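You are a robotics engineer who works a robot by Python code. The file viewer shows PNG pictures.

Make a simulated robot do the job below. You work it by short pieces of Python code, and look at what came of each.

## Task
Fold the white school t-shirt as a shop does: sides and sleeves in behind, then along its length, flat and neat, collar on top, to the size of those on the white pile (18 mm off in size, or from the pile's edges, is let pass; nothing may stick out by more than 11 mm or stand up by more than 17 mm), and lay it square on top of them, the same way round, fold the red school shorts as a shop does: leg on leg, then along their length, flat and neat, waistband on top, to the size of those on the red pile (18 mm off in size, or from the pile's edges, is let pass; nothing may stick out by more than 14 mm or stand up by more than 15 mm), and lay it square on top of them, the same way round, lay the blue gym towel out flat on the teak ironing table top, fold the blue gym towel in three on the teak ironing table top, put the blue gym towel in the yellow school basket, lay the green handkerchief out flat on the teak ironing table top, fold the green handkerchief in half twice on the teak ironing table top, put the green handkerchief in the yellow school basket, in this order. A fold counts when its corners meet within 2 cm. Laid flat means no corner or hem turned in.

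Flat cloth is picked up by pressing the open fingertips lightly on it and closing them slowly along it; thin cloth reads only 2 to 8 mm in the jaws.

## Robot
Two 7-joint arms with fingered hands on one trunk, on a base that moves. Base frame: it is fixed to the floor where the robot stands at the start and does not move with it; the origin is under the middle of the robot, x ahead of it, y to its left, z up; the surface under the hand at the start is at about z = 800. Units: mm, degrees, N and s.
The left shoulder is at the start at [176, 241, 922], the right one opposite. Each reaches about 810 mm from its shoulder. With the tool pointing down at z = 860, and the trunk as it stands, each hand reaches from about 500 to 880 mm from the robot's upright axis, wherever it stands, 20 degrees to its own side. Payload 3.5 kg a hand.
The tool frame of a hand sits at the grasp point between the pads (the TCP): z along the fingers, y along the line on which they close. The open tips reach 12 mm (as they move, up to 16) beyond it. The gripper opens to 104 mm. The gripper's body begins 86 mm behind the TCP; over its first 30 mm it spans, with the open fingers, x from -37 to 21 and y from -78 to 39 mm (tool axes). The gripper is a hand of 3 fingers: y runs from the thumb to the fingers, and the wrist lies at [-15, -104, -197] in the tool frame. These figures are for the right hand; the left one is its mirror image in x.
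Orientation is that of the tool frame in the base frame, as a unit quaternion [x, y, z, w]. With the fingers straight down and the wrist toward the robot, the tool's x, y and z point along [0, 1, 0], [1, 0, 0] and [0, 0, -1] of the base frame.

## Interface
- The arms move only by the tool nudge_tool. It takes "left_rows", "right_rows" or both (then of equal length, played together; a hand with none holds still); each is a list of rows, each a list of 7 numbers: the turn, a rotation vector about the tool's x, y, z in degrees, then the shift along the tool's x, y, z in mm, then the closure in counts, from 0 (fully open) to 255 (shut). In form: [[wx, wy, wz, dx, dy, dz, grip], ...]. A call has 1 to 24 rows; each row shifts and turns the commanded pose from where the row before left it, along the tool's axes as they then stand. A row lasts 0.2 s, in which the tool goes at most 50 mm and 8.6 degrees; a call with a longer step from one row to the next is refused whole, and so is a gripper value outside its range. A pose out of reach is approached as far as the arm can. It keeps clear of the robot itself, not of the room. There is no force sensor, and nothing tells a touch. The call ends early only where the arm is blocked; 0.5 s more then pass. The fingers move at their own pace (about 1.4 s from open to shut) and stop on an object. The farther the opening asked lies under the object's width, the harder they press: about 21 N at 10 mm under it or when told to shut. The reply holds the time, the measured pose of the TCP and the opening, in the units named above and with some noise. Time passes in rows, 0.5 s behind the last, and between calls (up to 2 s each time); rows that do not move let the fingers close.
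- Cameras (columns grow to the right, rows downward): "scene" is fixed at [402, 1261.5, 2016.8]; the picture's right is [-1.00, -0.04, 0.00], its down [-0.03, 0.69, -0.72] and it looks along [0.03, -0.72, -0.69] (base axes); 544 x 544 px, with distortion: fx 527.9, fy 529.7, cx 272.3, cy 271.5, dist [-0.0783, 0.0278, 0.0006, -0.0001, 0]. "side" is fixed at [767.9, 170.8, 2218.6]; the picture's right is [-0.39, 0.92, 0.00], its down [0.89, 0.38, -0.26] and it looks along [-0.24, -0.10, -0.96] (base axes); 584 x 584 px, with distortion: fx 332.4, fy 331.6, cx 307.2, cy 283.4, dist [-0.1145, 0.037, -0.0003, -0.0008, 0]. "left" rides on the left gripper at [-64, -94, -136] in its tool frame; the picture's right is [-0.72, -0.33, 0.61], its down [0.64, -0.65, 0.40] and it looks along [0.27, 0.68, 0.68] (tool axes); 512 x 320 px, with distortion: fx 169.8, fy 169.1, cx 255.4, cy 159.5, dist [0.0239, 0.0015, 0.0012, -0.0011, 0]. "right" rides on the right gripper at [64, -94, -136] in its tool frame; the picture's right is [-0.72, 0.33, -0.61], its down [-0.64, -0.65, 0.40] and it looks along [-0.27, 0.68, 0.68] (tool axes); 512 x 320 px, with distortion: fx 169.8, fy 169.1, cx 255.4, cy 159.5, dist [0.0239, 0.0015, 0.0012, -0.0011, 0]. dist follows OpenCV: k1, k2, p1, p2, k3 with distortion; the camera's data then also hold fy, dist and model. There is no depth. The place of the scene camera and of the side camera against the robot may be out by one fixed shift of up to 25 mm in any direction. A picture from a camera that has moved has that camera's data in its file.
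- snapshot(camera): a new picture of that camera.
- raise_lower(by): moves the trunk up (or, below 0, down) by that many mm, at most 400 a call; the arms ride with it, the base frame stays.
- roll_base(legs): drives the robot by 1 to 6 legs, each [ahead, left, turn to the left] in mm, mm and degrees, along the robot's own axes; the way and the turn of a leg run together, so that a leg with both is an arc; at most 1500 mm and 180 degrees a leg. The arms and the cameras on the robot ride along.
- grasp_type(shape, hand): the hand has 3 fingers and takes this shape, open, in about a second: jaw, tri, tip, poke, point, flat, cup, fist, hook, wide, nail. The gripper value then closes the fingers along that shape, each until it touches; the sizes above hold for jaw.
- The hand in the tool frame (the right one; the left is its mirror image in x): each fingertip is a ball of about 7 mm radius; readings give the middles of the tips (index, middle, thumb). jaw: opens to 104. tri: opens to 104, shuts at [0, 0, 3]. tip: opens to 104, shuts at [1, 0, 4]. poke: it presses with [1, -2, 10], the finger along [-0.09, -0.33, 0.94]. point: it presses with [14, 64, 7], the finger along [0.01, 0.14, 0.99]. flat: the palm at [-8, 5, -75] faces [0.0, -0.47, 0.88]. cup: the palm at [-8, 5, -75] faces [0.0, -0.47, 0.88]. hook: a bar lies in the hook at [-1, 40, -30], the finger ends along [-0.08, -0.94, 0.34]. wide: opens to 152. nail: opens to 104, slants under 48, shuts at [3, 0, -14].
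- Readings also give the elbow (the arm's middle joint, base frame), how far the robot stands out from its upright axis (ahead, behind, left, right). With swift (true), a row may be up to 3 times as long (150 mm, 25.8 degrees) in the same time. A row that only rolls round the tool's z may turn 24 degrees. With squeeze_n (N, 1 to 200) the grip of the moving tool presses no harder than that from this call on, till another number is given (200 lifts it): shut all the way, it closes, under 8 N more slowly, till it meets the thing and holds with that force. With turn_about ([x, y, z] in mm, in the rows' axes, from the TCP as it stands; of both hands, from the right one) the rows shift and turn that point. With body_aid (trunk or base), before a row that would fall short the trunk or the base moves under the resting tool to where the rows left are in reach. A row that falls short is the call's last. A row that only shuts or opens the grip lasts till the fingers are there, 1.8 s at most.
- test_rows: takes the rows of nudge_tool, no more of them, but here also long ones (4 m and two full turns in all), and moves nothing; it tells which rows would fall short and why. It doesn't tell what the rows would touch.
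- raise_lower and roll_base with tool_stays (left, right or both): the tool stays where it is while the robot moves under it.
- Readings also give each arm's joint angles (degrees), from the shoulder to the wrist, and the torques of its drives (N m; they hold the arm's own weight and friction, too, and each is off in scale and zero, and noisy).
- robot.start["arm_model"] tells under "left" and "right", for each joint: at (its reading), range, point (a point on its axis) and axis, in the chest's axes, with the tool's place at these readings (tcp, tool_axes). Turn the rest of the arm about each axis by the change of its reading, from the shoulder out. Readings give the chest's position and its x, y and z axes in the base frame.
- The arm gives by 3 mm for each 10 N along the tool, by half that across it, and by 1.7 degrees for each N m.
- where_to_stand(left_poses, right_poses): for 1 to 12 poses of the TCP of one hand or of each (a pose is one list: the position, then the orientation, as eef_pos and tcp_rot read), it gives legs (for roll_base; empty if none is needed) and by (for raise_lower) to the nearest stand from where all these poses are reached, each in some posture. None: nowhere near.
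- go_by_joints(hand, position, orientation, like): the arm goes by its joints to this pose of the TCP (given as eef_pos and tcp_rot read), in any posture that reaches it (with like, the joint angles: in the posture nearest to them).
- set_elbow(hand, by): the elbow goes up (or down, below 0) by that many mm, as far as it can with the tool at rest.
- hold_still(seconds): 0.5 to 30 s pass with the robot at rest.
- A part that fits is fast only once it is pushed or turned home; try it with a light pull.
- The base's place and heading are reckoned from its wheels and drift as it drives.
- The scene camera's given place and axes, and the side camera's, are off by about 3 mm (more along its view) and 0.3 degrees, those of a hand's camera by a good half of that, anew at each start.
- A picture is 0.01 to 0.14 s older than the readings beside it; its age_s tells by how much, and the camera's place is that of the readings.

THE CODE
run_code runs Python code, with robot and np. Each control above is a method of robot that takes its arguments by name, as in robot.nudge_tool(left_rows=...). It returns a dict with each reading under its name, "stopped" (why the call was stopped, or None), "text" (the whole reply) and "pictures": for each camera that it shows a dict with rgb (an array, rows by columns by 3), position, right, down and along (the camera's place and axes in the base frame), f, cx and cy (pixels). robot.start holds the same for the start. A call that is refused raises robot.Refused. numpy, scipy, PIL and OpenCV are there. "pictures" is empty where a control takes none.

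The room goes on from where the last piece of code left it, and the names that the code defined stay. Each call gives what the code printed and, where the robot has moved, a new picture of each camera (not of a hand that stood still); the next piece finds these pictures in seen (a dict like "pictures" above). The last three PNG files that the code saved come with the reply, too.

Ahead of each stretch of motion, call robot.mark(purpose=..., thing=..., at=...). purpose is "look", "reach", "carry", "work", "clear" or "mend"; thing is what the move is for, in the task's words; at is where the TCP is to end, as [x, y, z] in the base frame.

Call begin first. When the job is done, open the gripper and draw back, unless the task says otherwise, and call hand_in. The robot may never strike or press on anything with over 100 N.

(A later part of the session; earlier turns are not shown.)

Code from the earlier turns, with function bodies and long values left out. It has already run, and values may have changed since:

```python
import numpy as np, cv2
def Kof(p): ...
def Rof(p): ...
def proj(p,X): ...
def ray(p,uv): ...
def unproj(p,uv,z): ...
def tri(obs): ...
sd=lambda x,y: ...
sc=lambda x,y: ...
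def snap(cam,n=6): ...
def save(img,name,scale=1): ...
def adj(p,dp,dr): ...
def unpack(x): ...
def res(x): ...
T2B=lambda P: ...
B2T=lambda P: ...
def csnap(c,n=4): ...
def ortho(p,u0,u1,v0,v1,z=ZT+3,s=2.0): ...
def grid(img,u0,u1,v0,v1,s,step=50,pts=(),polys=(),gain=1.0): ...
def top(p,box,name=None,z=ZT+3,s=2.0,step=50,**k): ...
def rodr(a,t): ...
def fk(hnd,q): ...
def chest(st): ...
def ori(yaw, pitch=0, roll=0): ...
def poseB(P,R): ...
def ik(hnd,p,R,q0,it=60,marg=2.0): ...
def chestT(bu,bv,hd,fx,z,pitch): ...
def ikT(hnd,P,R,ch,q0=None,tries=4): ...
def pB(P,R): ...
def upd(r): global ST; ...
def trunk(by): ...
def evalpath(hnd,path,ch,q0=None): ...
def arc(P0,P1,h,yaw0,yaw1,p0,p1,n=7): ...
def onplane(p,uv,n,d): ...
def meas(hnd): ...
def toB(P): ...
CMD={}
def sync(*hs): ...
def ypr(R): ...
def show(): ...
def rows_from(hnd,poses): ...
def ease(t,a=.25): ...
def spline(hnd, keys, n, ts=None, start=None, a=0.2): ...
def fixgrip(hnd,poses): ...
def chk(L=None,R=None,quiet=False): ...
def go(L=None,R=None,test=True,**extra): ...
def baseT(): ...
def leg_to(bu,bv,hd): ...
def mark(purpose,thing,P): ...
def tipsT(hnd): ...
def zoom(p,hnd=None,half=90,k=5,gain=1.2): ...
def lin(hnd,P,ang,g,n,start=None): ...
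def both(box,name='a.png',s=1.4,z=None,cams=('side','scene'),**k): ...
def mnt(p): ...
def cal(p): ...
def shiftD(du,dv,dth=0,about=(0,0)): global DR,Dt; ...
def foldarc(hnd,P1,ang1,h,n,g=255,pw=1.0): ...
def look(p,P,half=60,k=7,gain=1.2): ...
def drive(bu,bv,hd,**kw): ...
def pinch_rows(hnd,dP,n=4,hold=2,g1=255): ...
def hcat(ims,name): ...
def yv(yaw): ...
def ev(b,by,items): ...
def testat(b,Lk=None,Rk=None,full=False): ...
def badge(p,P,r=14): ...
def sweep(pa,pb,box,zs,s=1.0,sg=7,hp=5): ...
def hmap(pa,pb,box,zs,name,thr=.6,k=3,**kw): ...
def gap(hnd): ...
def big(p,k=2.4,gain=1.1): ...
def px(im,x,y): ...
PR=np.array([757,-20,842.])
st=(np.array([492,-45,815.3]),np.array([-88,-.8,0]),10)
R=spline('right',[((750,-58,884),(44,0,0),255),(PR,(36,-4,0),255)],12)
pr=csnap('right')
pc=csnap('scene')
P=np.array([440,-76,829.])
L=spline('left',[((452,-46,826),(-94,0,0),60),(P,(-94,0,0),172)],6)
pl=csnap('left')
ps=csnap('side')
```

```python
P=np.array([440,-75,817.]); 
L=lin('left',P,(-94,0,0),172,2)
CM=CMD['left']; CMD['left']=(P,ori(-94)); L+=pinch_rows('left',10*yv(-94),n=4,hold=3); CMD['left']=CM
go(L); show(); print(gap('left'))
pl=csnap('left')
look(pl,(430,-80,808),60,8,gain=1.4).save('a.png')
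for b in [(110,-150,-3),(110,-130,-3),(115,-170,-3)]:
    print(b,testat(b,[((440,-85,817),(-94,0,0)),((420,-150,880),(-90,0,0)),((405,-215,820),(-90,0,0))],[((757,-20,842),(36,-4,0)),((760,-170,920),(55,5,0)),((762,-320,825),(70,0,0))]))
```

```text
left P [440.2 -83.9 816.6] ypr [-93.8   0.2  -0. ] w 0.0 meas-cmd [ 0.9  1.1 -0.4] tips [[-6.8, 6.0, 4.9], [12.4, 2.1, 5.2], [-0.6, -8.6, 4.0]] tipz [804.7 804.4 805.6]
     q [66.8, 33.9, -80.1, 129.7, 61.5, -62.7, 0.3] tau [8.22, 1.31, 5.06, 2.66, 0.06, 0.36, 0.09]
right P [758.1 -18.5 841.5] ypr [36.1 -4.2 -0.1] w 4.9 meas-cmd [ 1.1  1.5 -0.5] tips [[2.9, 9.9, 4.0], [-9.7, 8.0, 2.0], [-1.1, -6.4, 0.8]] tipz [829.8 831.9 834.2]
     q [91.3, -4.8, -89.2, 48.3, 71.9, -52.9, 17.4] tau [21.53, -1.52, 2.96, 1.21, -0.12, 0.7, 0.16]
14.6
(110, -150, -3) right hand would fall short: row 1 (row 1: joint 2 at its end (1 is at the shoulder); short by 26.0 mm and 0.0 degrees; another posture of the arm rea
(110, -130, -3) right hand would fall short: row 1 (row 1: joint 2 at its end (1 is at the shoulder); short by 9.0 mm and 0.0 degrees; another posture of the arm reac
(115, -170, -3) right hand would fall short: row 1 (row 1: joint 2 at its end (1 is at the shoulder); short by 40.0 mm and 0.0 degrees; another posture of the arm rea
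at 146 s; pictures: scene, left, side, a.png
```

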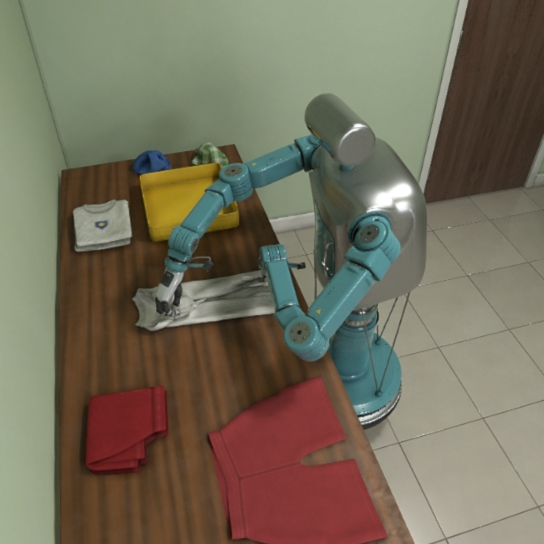

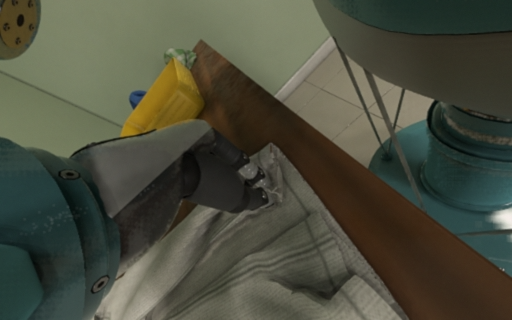

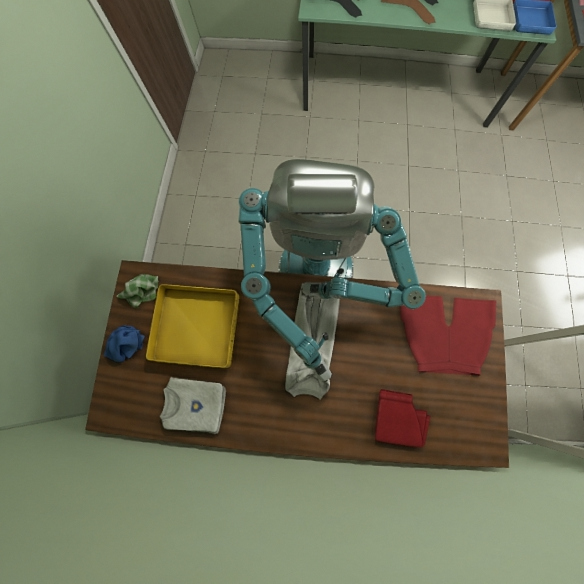

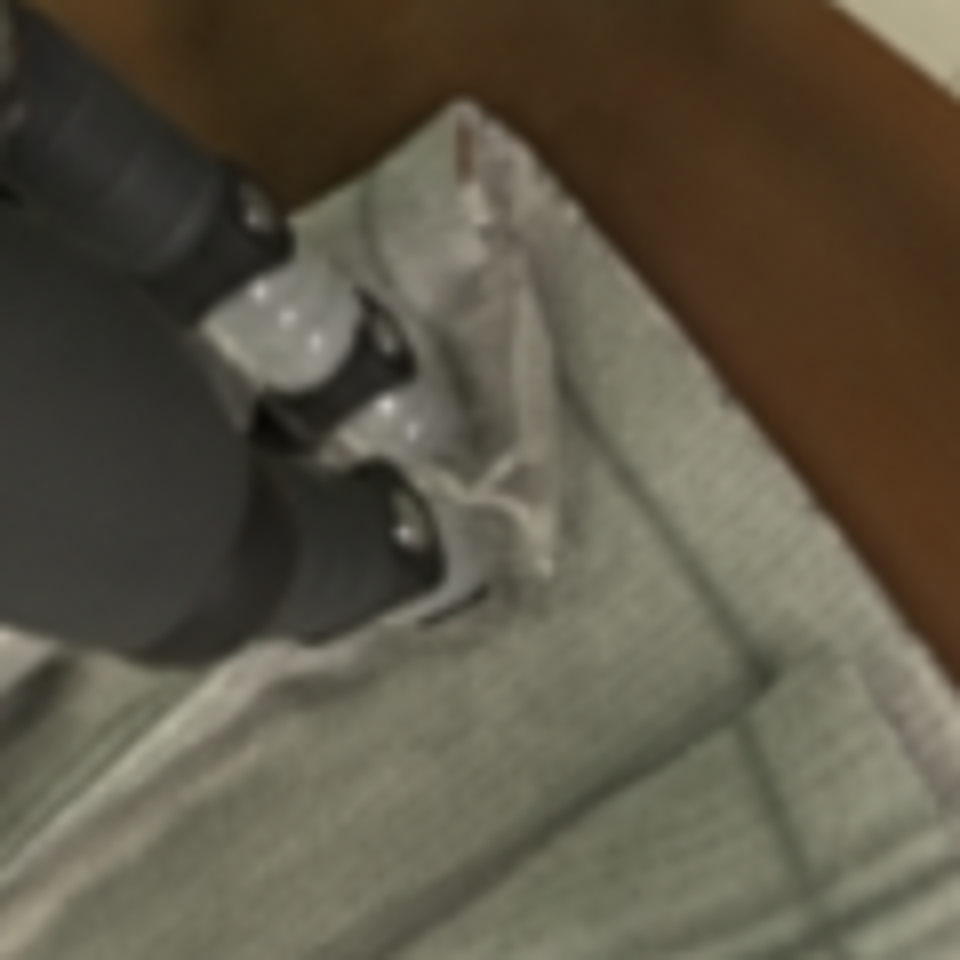

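```python
mark('mend',"white school t-shirt: right side",(757,-160,925))
L=spline('left',[((434,-100,846),(-92,0,0),255),((424,-135,864),(-90,0,0),255)],9)
R=spline('right',[((755,-70,892),(46,0,0),255),((757,-160,925),(60,5,0),255)],9)
go(L,R); show(); print(gap('left'),gap('right'))
pl=csnap('left'); pr=csnap('right')
big(pl,1.8).save('a.png'); big(pr,1.8).save('b.png')
```

```text
left P [ 423.5 -135.1  863.2] ypr [-90.3  -0.1  -0.1] w 0.0 meas-cmd [-0.5 -0.1 -0.8] tips [[-6.2, 4.0, 4.3], [11.4, 1.3, 4.9], [1.7, -6.1, 3.8]] tipz [851.9 851.3 852.4]
     q [71.1, 21.6, -77.9, 130.1, 58.6, -71.8, 15.4] tau [8.12, 0.08, 5.33, 2.03, -0.1, 0.64, 0.05]
right P [ 757.1 -158.7  924.9] ypr [60.1  4.7 -0.1] w 4.9 meas-cmd [ 0.1  1.3 -0.1] tips [[2.9, 9.9, 4.0], [-9.7, 8.0, 2.0], [-1.3, -4.4, 1.8]] tipz [914.7 916.6 915.7]
     q [92.7, 23.2, -77.1, 67.2, 95.4, -57.0, -25.0] tau [21.31, 0.0, 3.79, 1.82, 0.06, 0.76, 0.21]
10.1 14.3
at 148 s; pictures: scene, right, left, side, a.png, b.png
```

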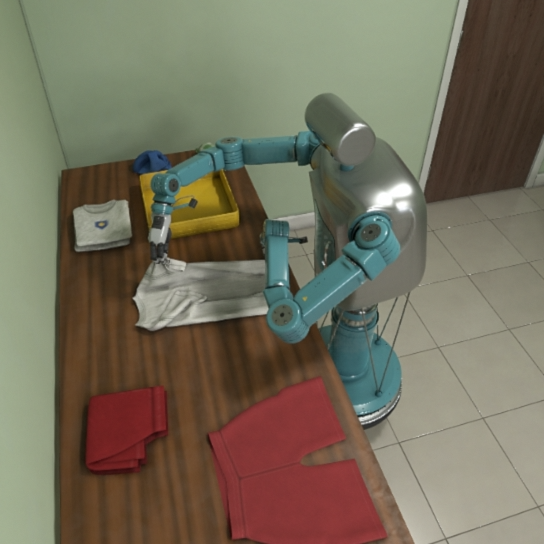

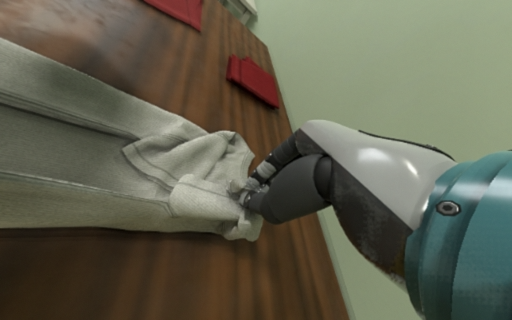

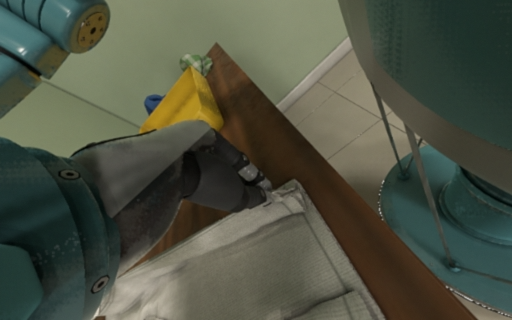

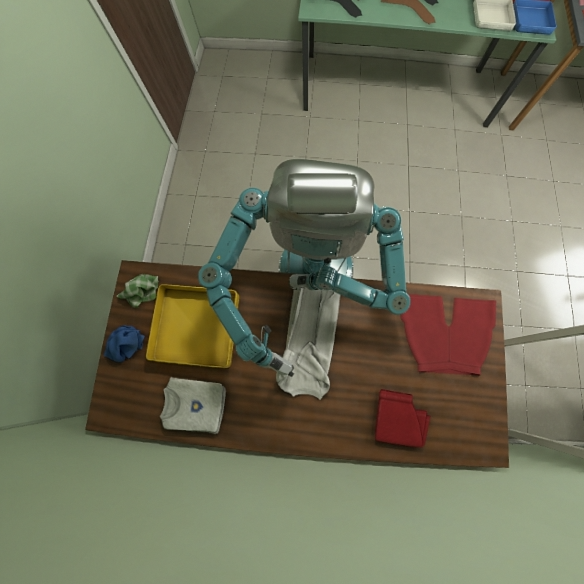

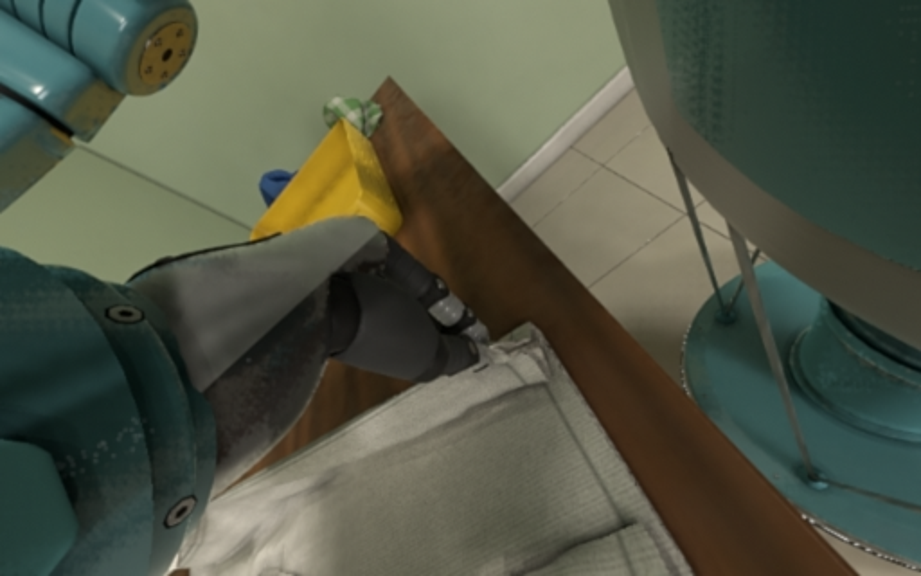

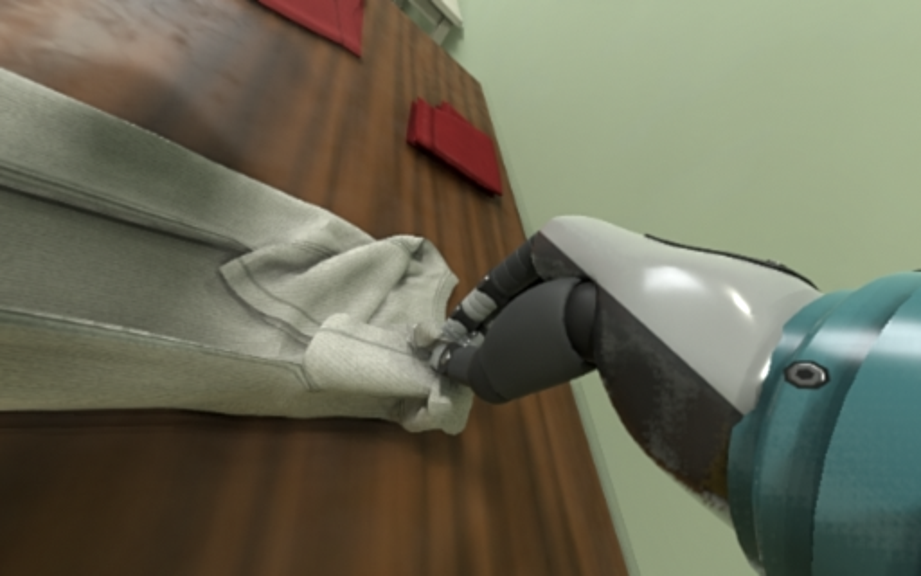

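```python
mark('mend',"white school t-shirt: right side",(752,-314,826))
cl,cr=CMD['left'],CMD['right']
drive(106,-165,-3,tool_stays='both')
L=spline('left',[((416,-178,846),(-88,0,0),255),((409,-204,819),(-88,0,0),255)],10)
R=spline('right',[((756,-255,892),(80,3,0),255),((752,-314,826),(100,0,0),255)],10)
chk(L,R)
go(L,R); show(); print(gap('left'),gap('right'))
pl=csnap('left'); pr=csnap('right')
big(pr,1.8).save('b.png')
ps,pc=both((350,940,-380,120),s=1.6,z=806)
```

```text
base [ 106.7 -163.2   -2.6] t 150.9
left 10 max turn 0.5 max step 11.3
right 10 max turn 5.1 max step 26.8
right hand would fall short: row 7, 8, 9 (row 7: the arm is stretched; short by 16.0 mm and 3.0 degrees; the last pose is in reach with the trunk moved by -150.0 mm; with body_aid the robot looks for a place from which the rows are in reach)
left fingertips at the last pose, as now bent (base frame): [[445.0, -72.0, 815.0], [460.0, -63.0, 814.0], [448.0, -60.0, 815.0]]
right fingertips at the last pose, as now bent (base frame): [[802.0, -55.0, 821.0], [815.0, -51.0, 822.0], [813.0, -66.0, 824.0]]
right hand would fall short: row 7, 8, 9 (row 7: the arm is stretched; short by 16.0 mm and 3.0 degrees; the last pose is in reach with the trunk moved by -150.0 mm; with body_aid the robot looks for a place from which the rows are in reach)
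left fingertips at the last pose, as now bent (base frame): [[445.0, -72.0, 815.0], [460.0, -63.0, 814.0], [448.0, -60.0, 815.0]]
right fingertips at the last pose, as now bent (base frame): [[802.0, -55.0, 821.0], [815.0, -51.0, 822.0], [813.0, -66.0, 824.0]]
Traceback (most recent call last):
  File "code74", line 7, in <module>
    go(L,R); show(); print(gap('left'),gap('right'))
    ~~^^^^^
  File "code13", line 55, in go
    if test and not chk(part.get('left'),part.get('right'),quiet=True): raise RuntimeError('rows would fall short')
                                                                        ^^^^^^^^^^^^^^^^^^^^^^^^^^^^^^^^^^^^^^^^^^^
RuntimeError: rows would fall short
at 151 s; pictures: scene, side
```

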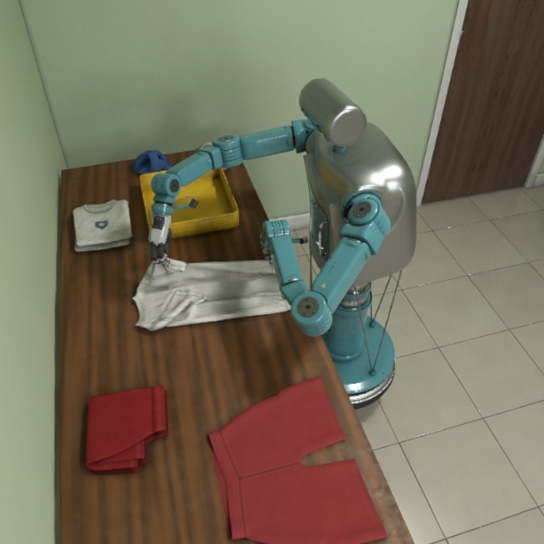

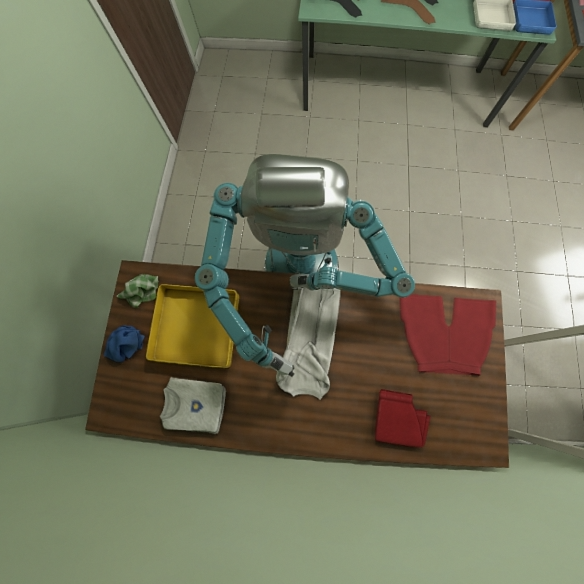

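```python
R=spline('right',[((756,-255,892),(72,3,-4),255),((752,-314,826),(80,0,-10),255)],10)
chk(L,R)
go(L,R); show(); print(gap('left'),gap('right'))
pl=csnap('left'); pr=csnap('right')
big(pr,1.8).save('b.png')
ps,pc=both((350,940,-380,120),s=1.6,z=806)
```

```text
left 10 max turn 0.5 max step 11.3
right 10 max turn 3.0 max step 24.9
every row is in reach
left fingertips at the last pose, as now bent (base frame): [[445.0, -72.0, 815.0], [460.0, -63.0, 814.0], [448.0, -60.0, 815.0]]
right fingertips at the last pose, as now bent (base frame): [[806.0, -53.0, 821.0], [819.0, -53.0, 825.0], [812.0, -67.0, 825.0]]
left P [ 407.6 -205.3  818.3] ypr [-88.3  -0.1   0. ] w 0.0 meas-cmd [-1.4 -1.3 -0.7] tips [[-6.2, 4.0, 4.3], [11.4, 1.3, 4.9], [1.7, -6.1, 3.8]] tipz [807.  806.4 807.5]
     q [64.3, 27.3, -80.4, 130.7, 52.0, -67.9, 11.9] tau [6.92, -0.7, 4.43, 3.24, 0.34, 0.49, 0.18]
right P [ 752.1 -313.9  826.4] ypr [79.6  0.3 -9.8] w 4.3 meas-cmd [0.1 0.1 0.4] tips [[2.9, 9.9, 4.0], [-9.7, 8.0, 2.0], [-0.3, -5.6, 1.0]] tipz [815.  819.1 818.4]
     q [82.4, 23.0, -72.7, 55.0, 98.0, -59.8, -64.2] tau [22.17, 0.85, 3.15, 2.06, -0.04, 0.87, 0.06]
10.1 15.5
at 154 s; pictures: scene, right, left, side, b.png, a.png
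```

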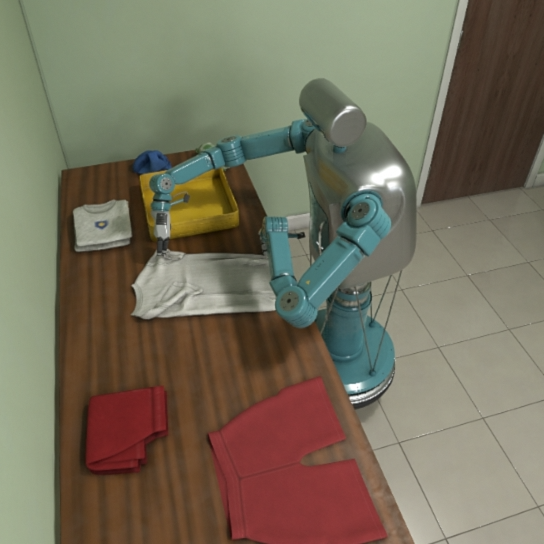

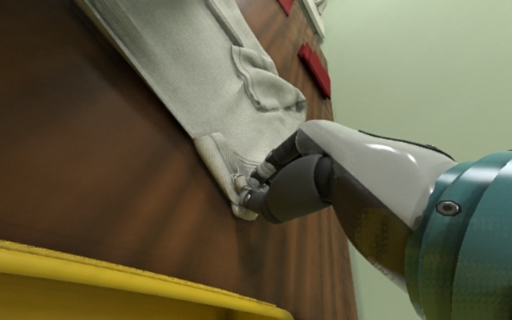

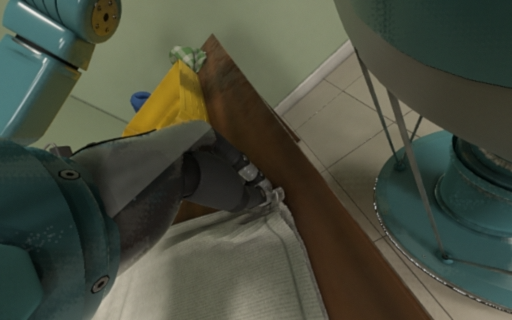

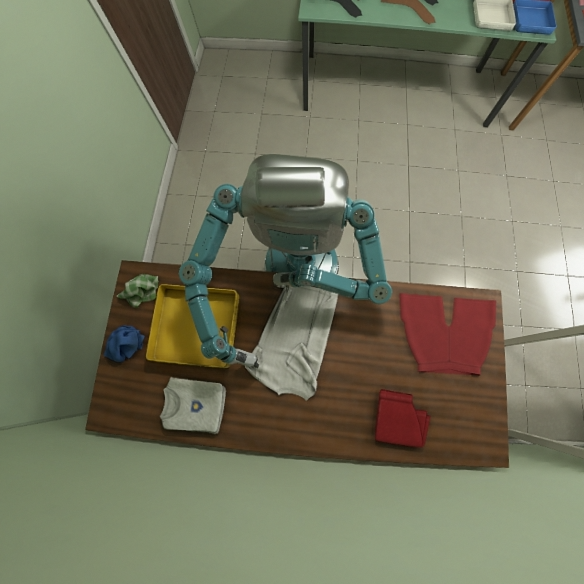

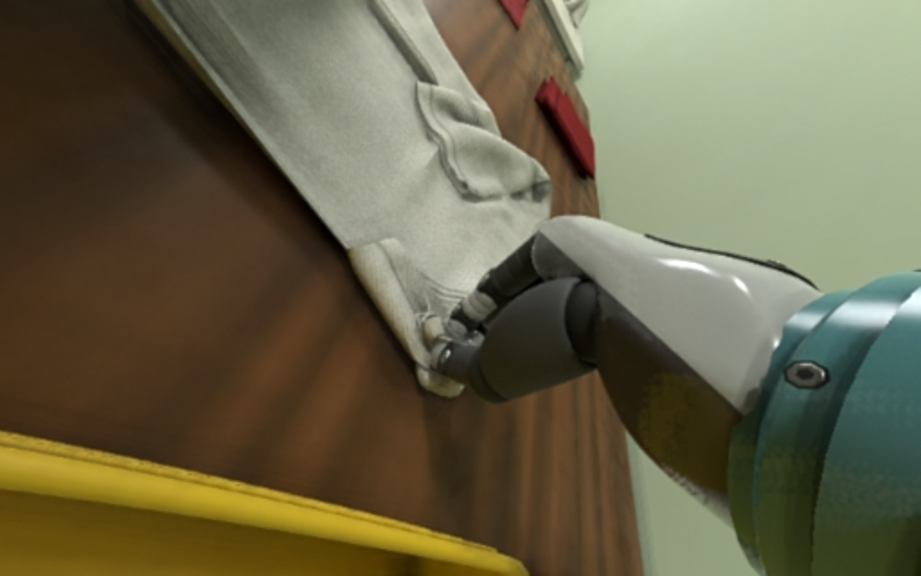

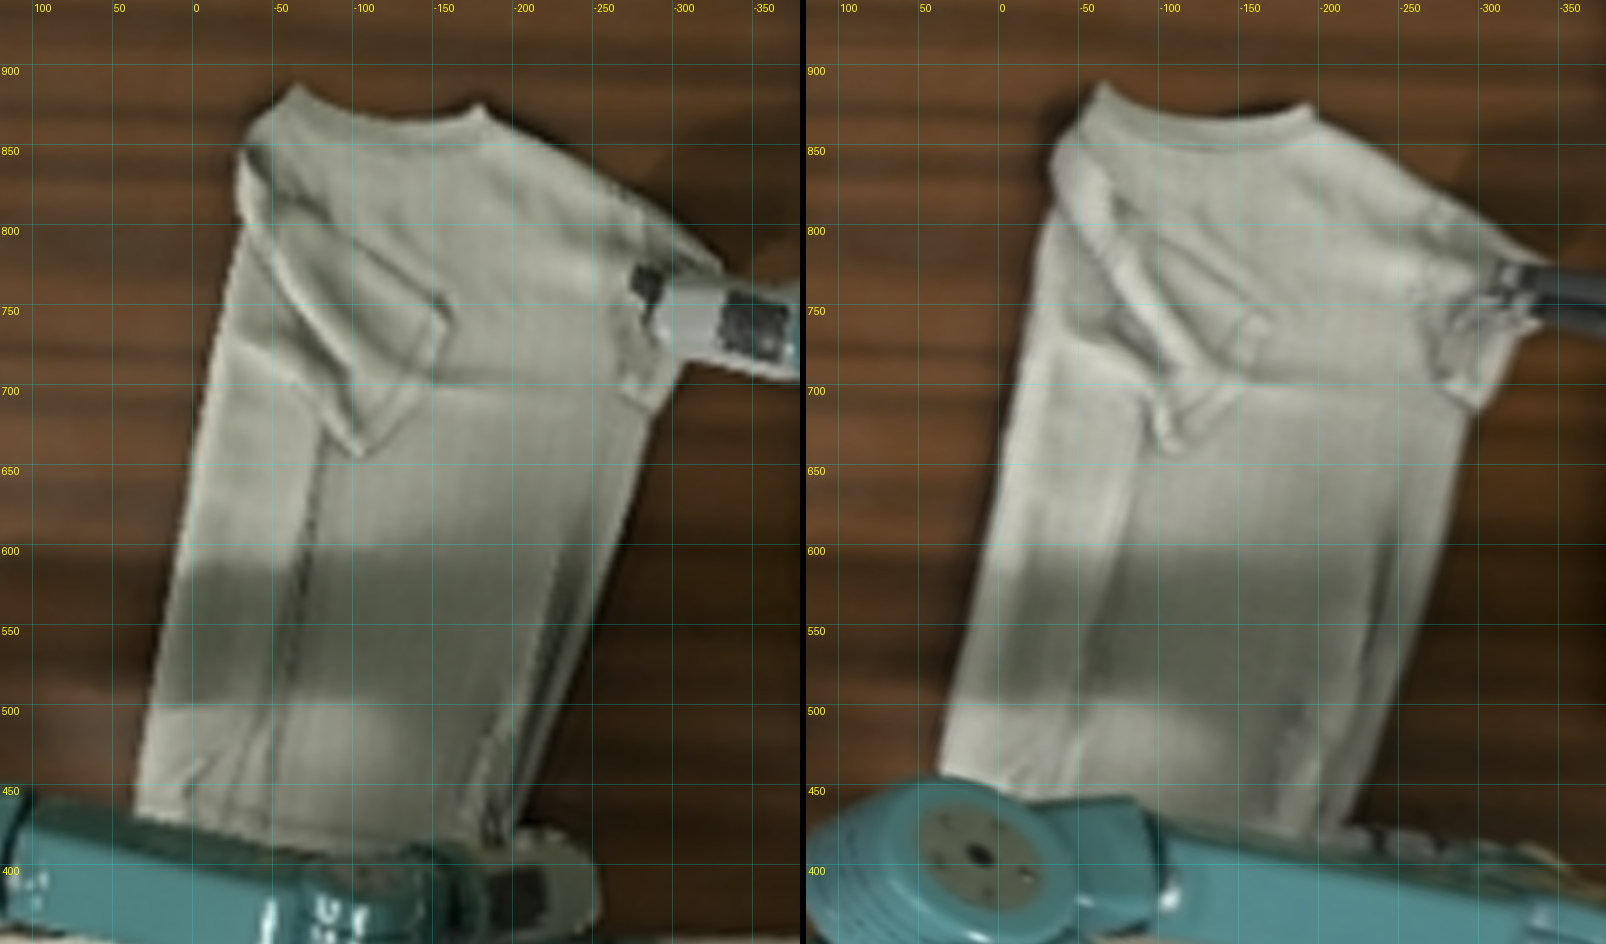

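```python
hcat([top(p,(350,940,-380,120),z=805,s=1.6,step=50,gain=1.3) for p in (pl,pr)],'a.png')
hcat([look(pr,(705,-190,805),55,9,gain=1.3),look(ps,(720,-150,805),32,15,gain=1.2)],'b.png')
big(pl,2,1.4).save('c.png')
```

```text
(picture shrunk)
at 154 s; pictures: a.png, b.png, c.png
```

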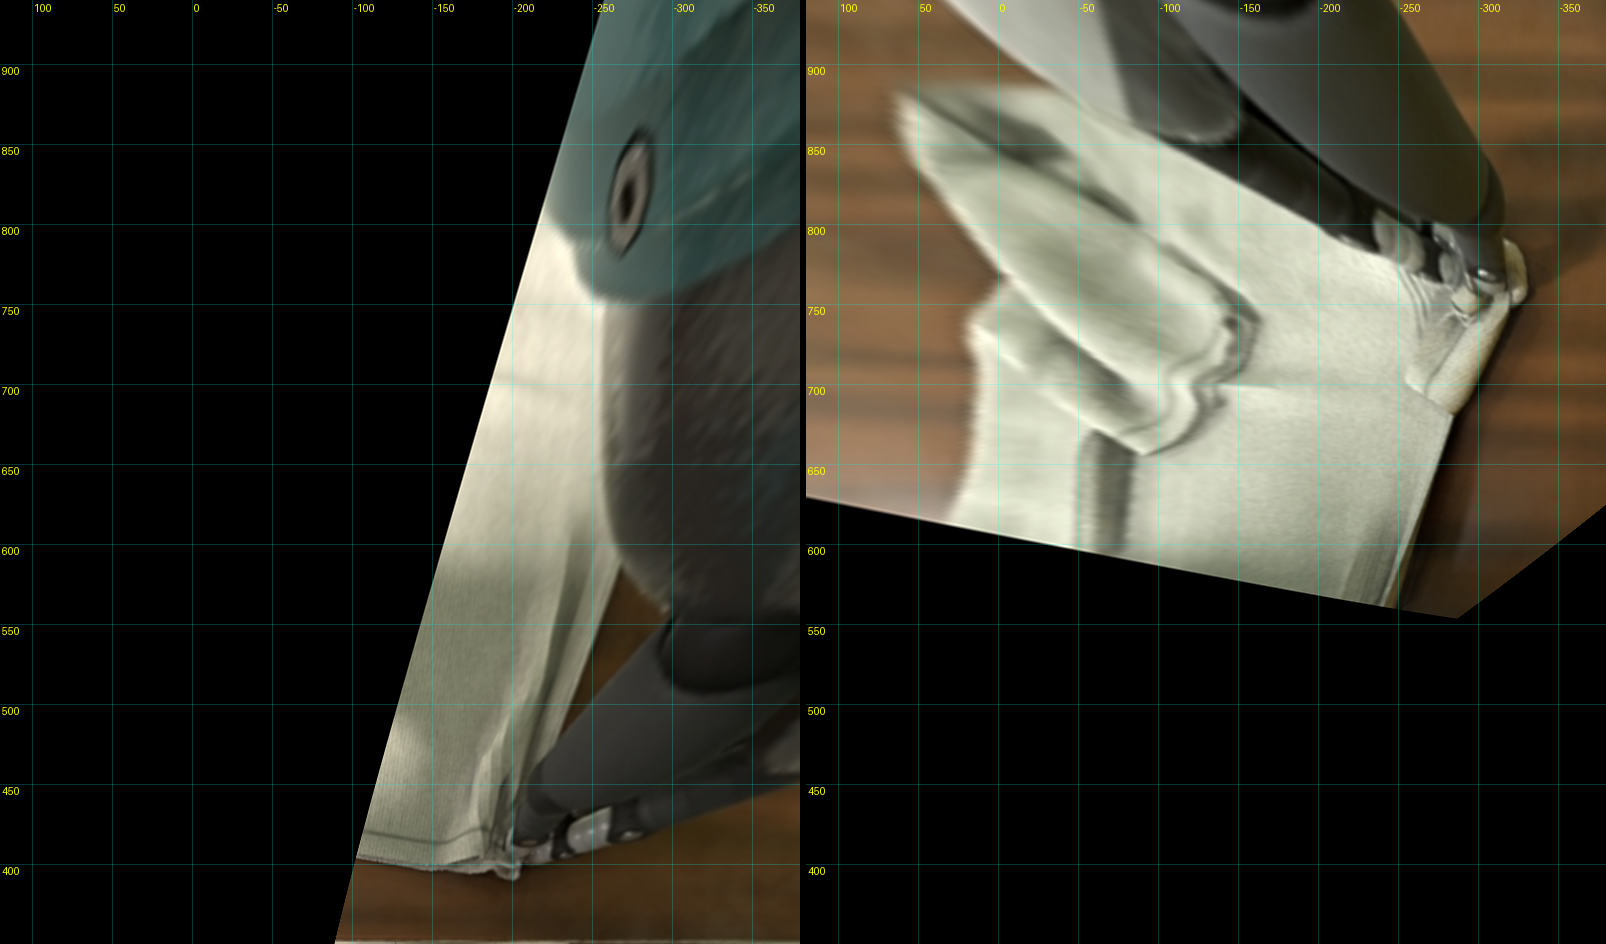

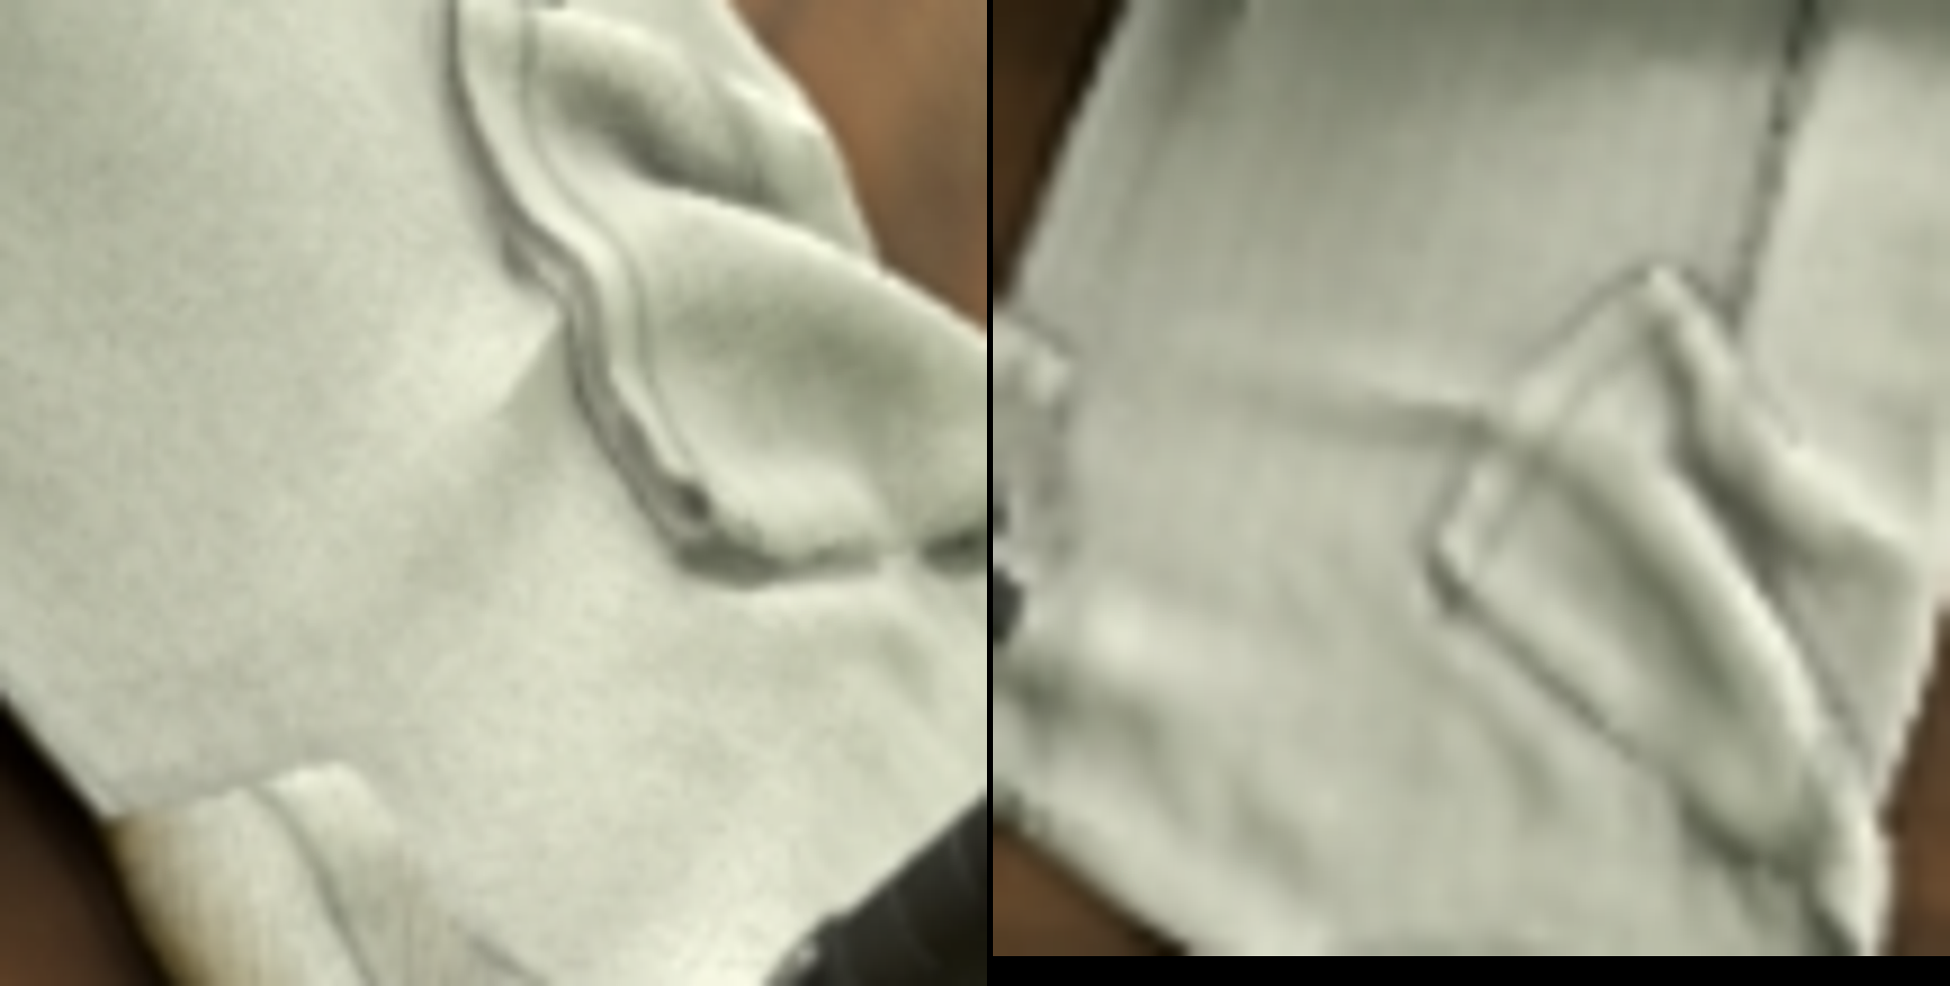

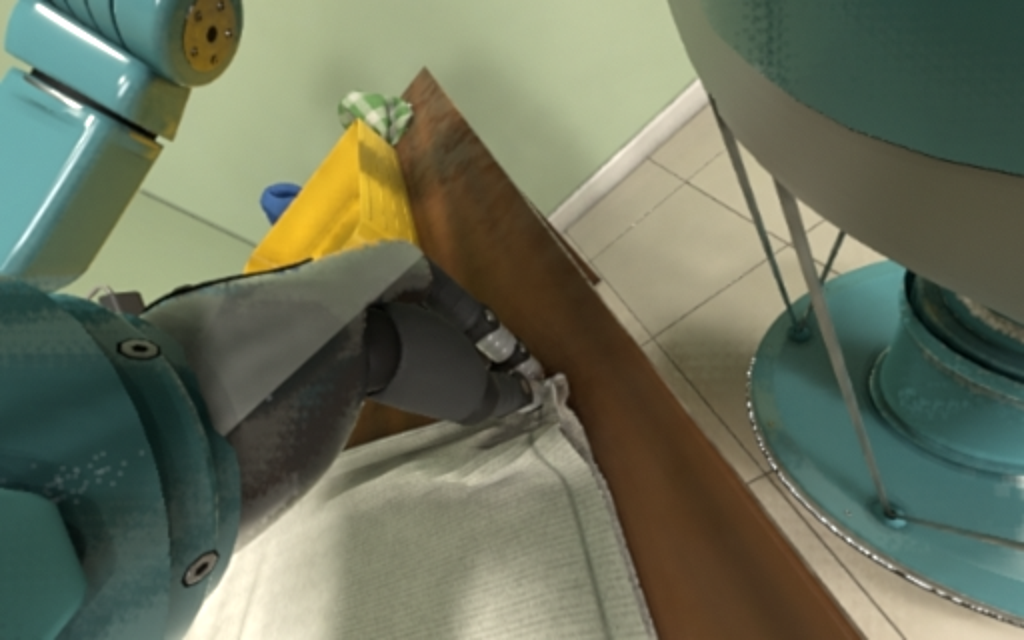

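```python
mark('work',"white school t-shirt: right sleeve folded in",(755,-244,822))
R=spline('right',[((752,-290,846),(62,0,-5),255),((754,-260,840),(44,-2,0),255),((755,-244,822),(36,-4,0),255)],11)
L=spline('left',[((409,-204,816.5),(-92,0,0),195)],4,a=0)
L+=spline('left',[((405,-235,816),(-96,0,0),195),((402,-258,818),(-96,0,0),195),((408,-262,850),(-92,0,0),195)],7,start=(L[-1][0],np.array([-92,0,0.]),195))
if not chk(L,R):
    pass
else:
    go(L,R); show(); print(gap('right'))
    pl=csnap('left'); pr=csnap('right')
    big(pr,1.8).save('b.png')
    ps,pc=both((350,940,-380,120),s=1.6,z=806)
```

```text
left 11 max turn 2.3 max step 17.6
right 11 max turn 5.3 max step 11.7
every row is in reach
left fingertips at the last pose, as now bent (base frame): [[462.0, -127.0, 846.0], [477.0, -119.0, 845.0], [466.0, -115.0, 846.0]]
right fingertips at the last pose, as now bent (base frame): [[794.0, 15.0, 817.0], [804.0, 6.0, 818.0], [788.0, 1.0, 821.0]]
left P [ 406.4 -260.7  850.7] ypr [-92.2   0.2  -0.3] w 25.5 meas-cmd [-1.6  1.3  0.7] tips [[-6.1, 19.0, 4.0], [11.1, 19.5, 4.1], [-0.7, -20.6, 2.4]] tipz [839.8 839.6 841.2]
     q [69.2, 14.8, -78.7, 123.3, 57.0, -71.6, 12.1] tau [8.9, -1.89, 5.7, 1.82, -0.01, 0.47, 0.03]
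right P [ 756.7 -243.8  822.7] ypr [36.  -3.8  0.2] w 4.2 meas-cmd [1.7 0.2 0.7] tips [[2.9, 9.9, 4.0], [-9.7, 8.0, 2.0], [-0.8, -6.6, 1.7]] tipz [811.1 813.1 814.4]
     q [87.1, 16.1, -84.8, 62.3, 72.7, -51.8, 9.0] tau [21.43, -0.72, 3.39, 1.87, -0.09, 0.7, 0.14]
16.5
at 156 s; pictures: scene, right, left, side, b.png, a.png
```

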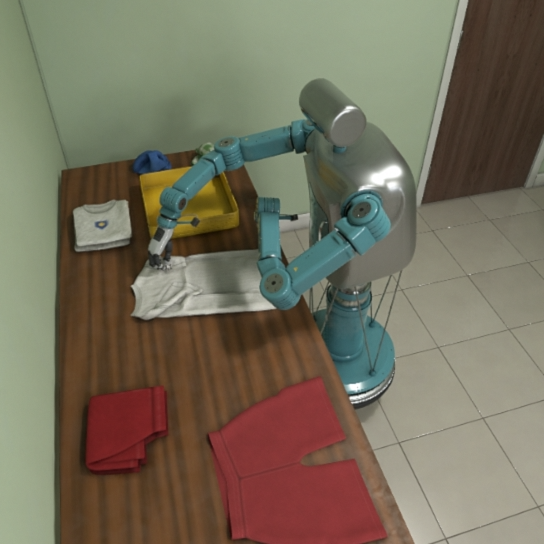

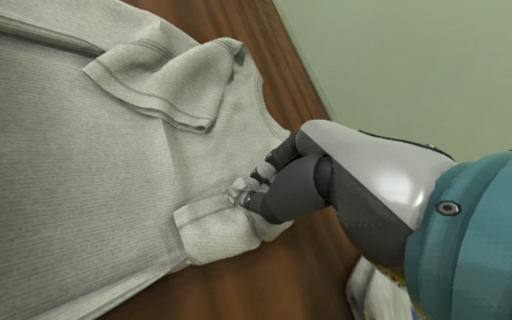

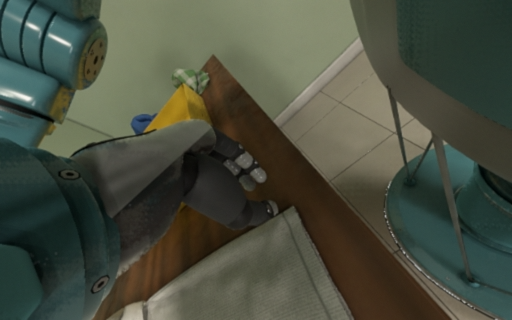

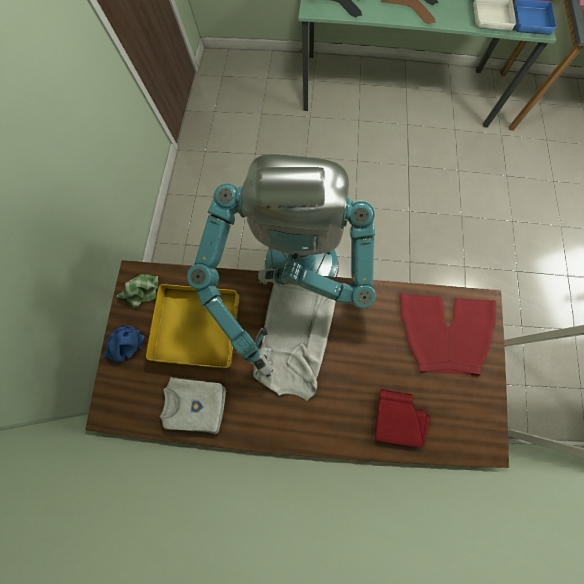

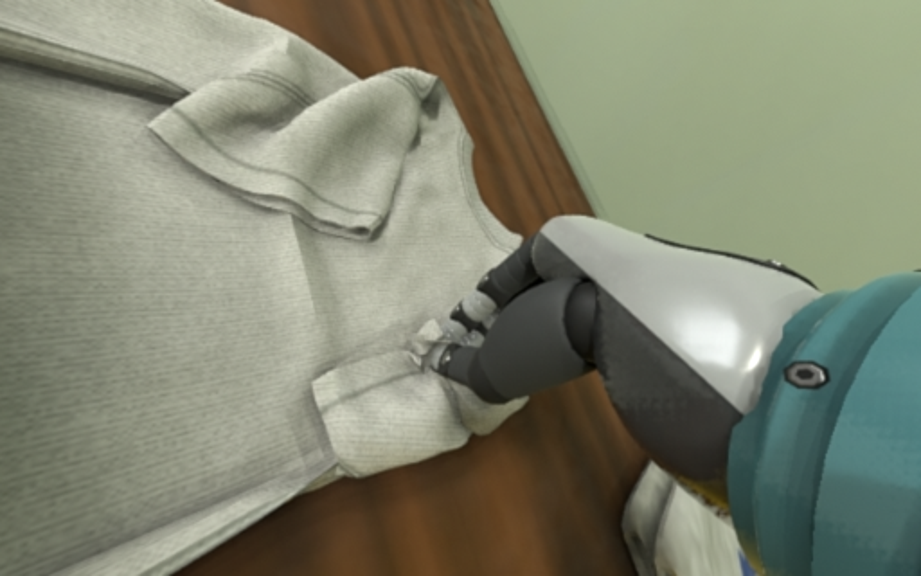

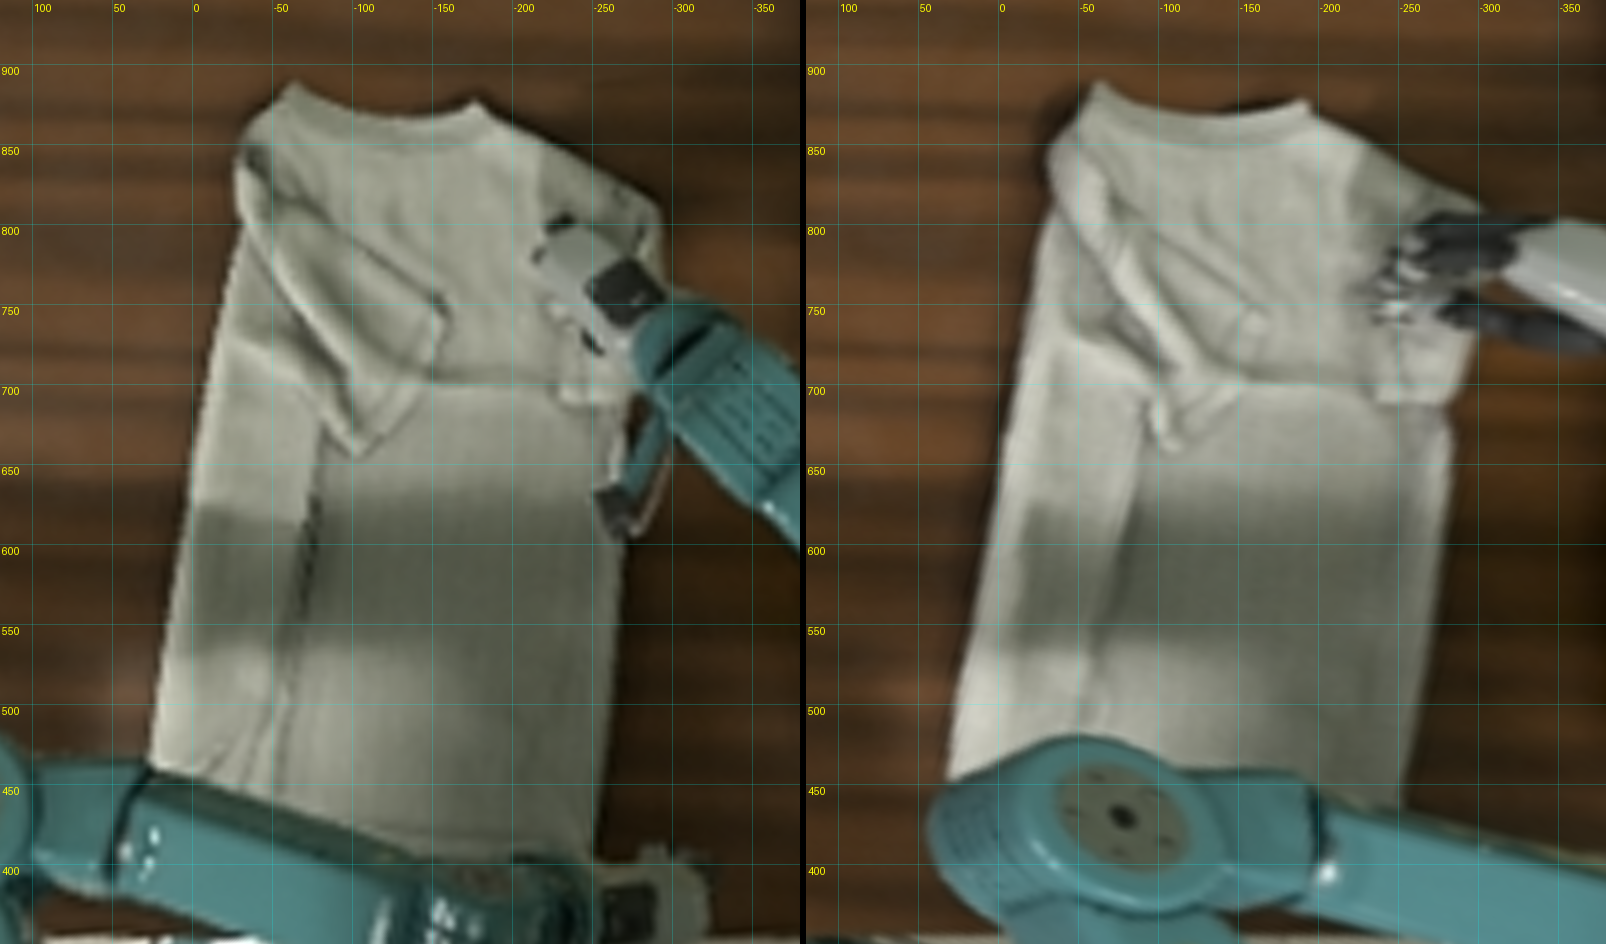

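```python
mark('work',"white school t-shirt: right sleeve smoothed",(795,-225,850))
R=spline('right',[((757,-265,821),(38,-2,0),255)],3)
st=(R[-1][0],np.array([38,-2,0.]),255)
R+=spline('right',[((760,-263,819.5),(42,0,0),200)],3,start=st,a=0)
st=(R[-1][0],np.array([42,0,0.]),200)
R+=spline('right',[((782,-240,818),(46,0,0),200),((803,-216,819),(48,0,0),200),((800,-200,865),(50,0,0),200)],8,start=st)
go(None,R); show()
pr=csnap('right')
big(pr,1.8).save('b.png')
ps,pc=both((350,940,-380,120),s=1.6,z=806)
```

```text
left P [ 406.5 -260.8  850.6] ypr [-92.2   0.2  -0.3] w 25.5 meas-cmd [-1.5  1.2  0.6] tips [[-6.1, 19.0, 4.0], [11.1, 19.5, 4.1], [-0.7, -20.6, 2.4]] tipz [839.7 839.5 841.1]
     q [69.2, 14.8, -78.7, 123.3, 57.0, -71.6, 12.1] tau [8.61, -1.62, 5.41, 2.47, -0.12, 0.5, 0.06]
right P [ 800.7 -199.9  863.7] ypr [49.7 -0.1 -0.1] w 21.6 meas-cmd [ 0.7  0.1 -1.3] tips [[6.3, 17.8, 4.1], [-10.5, 18.6, 3.4], [-0.4, -19.0, 2.8]] tipz [852.6 853.3 853.9]
     q [90.6, -2.0, -73.8, 27.9, 87.7, -54.9, -29.6] tau [23.69, -1.31, 1.93, 2.29, 0.22, 0.45, 0.1]
at 160 s; pictures: scene, right, side, b.png, a.png
```

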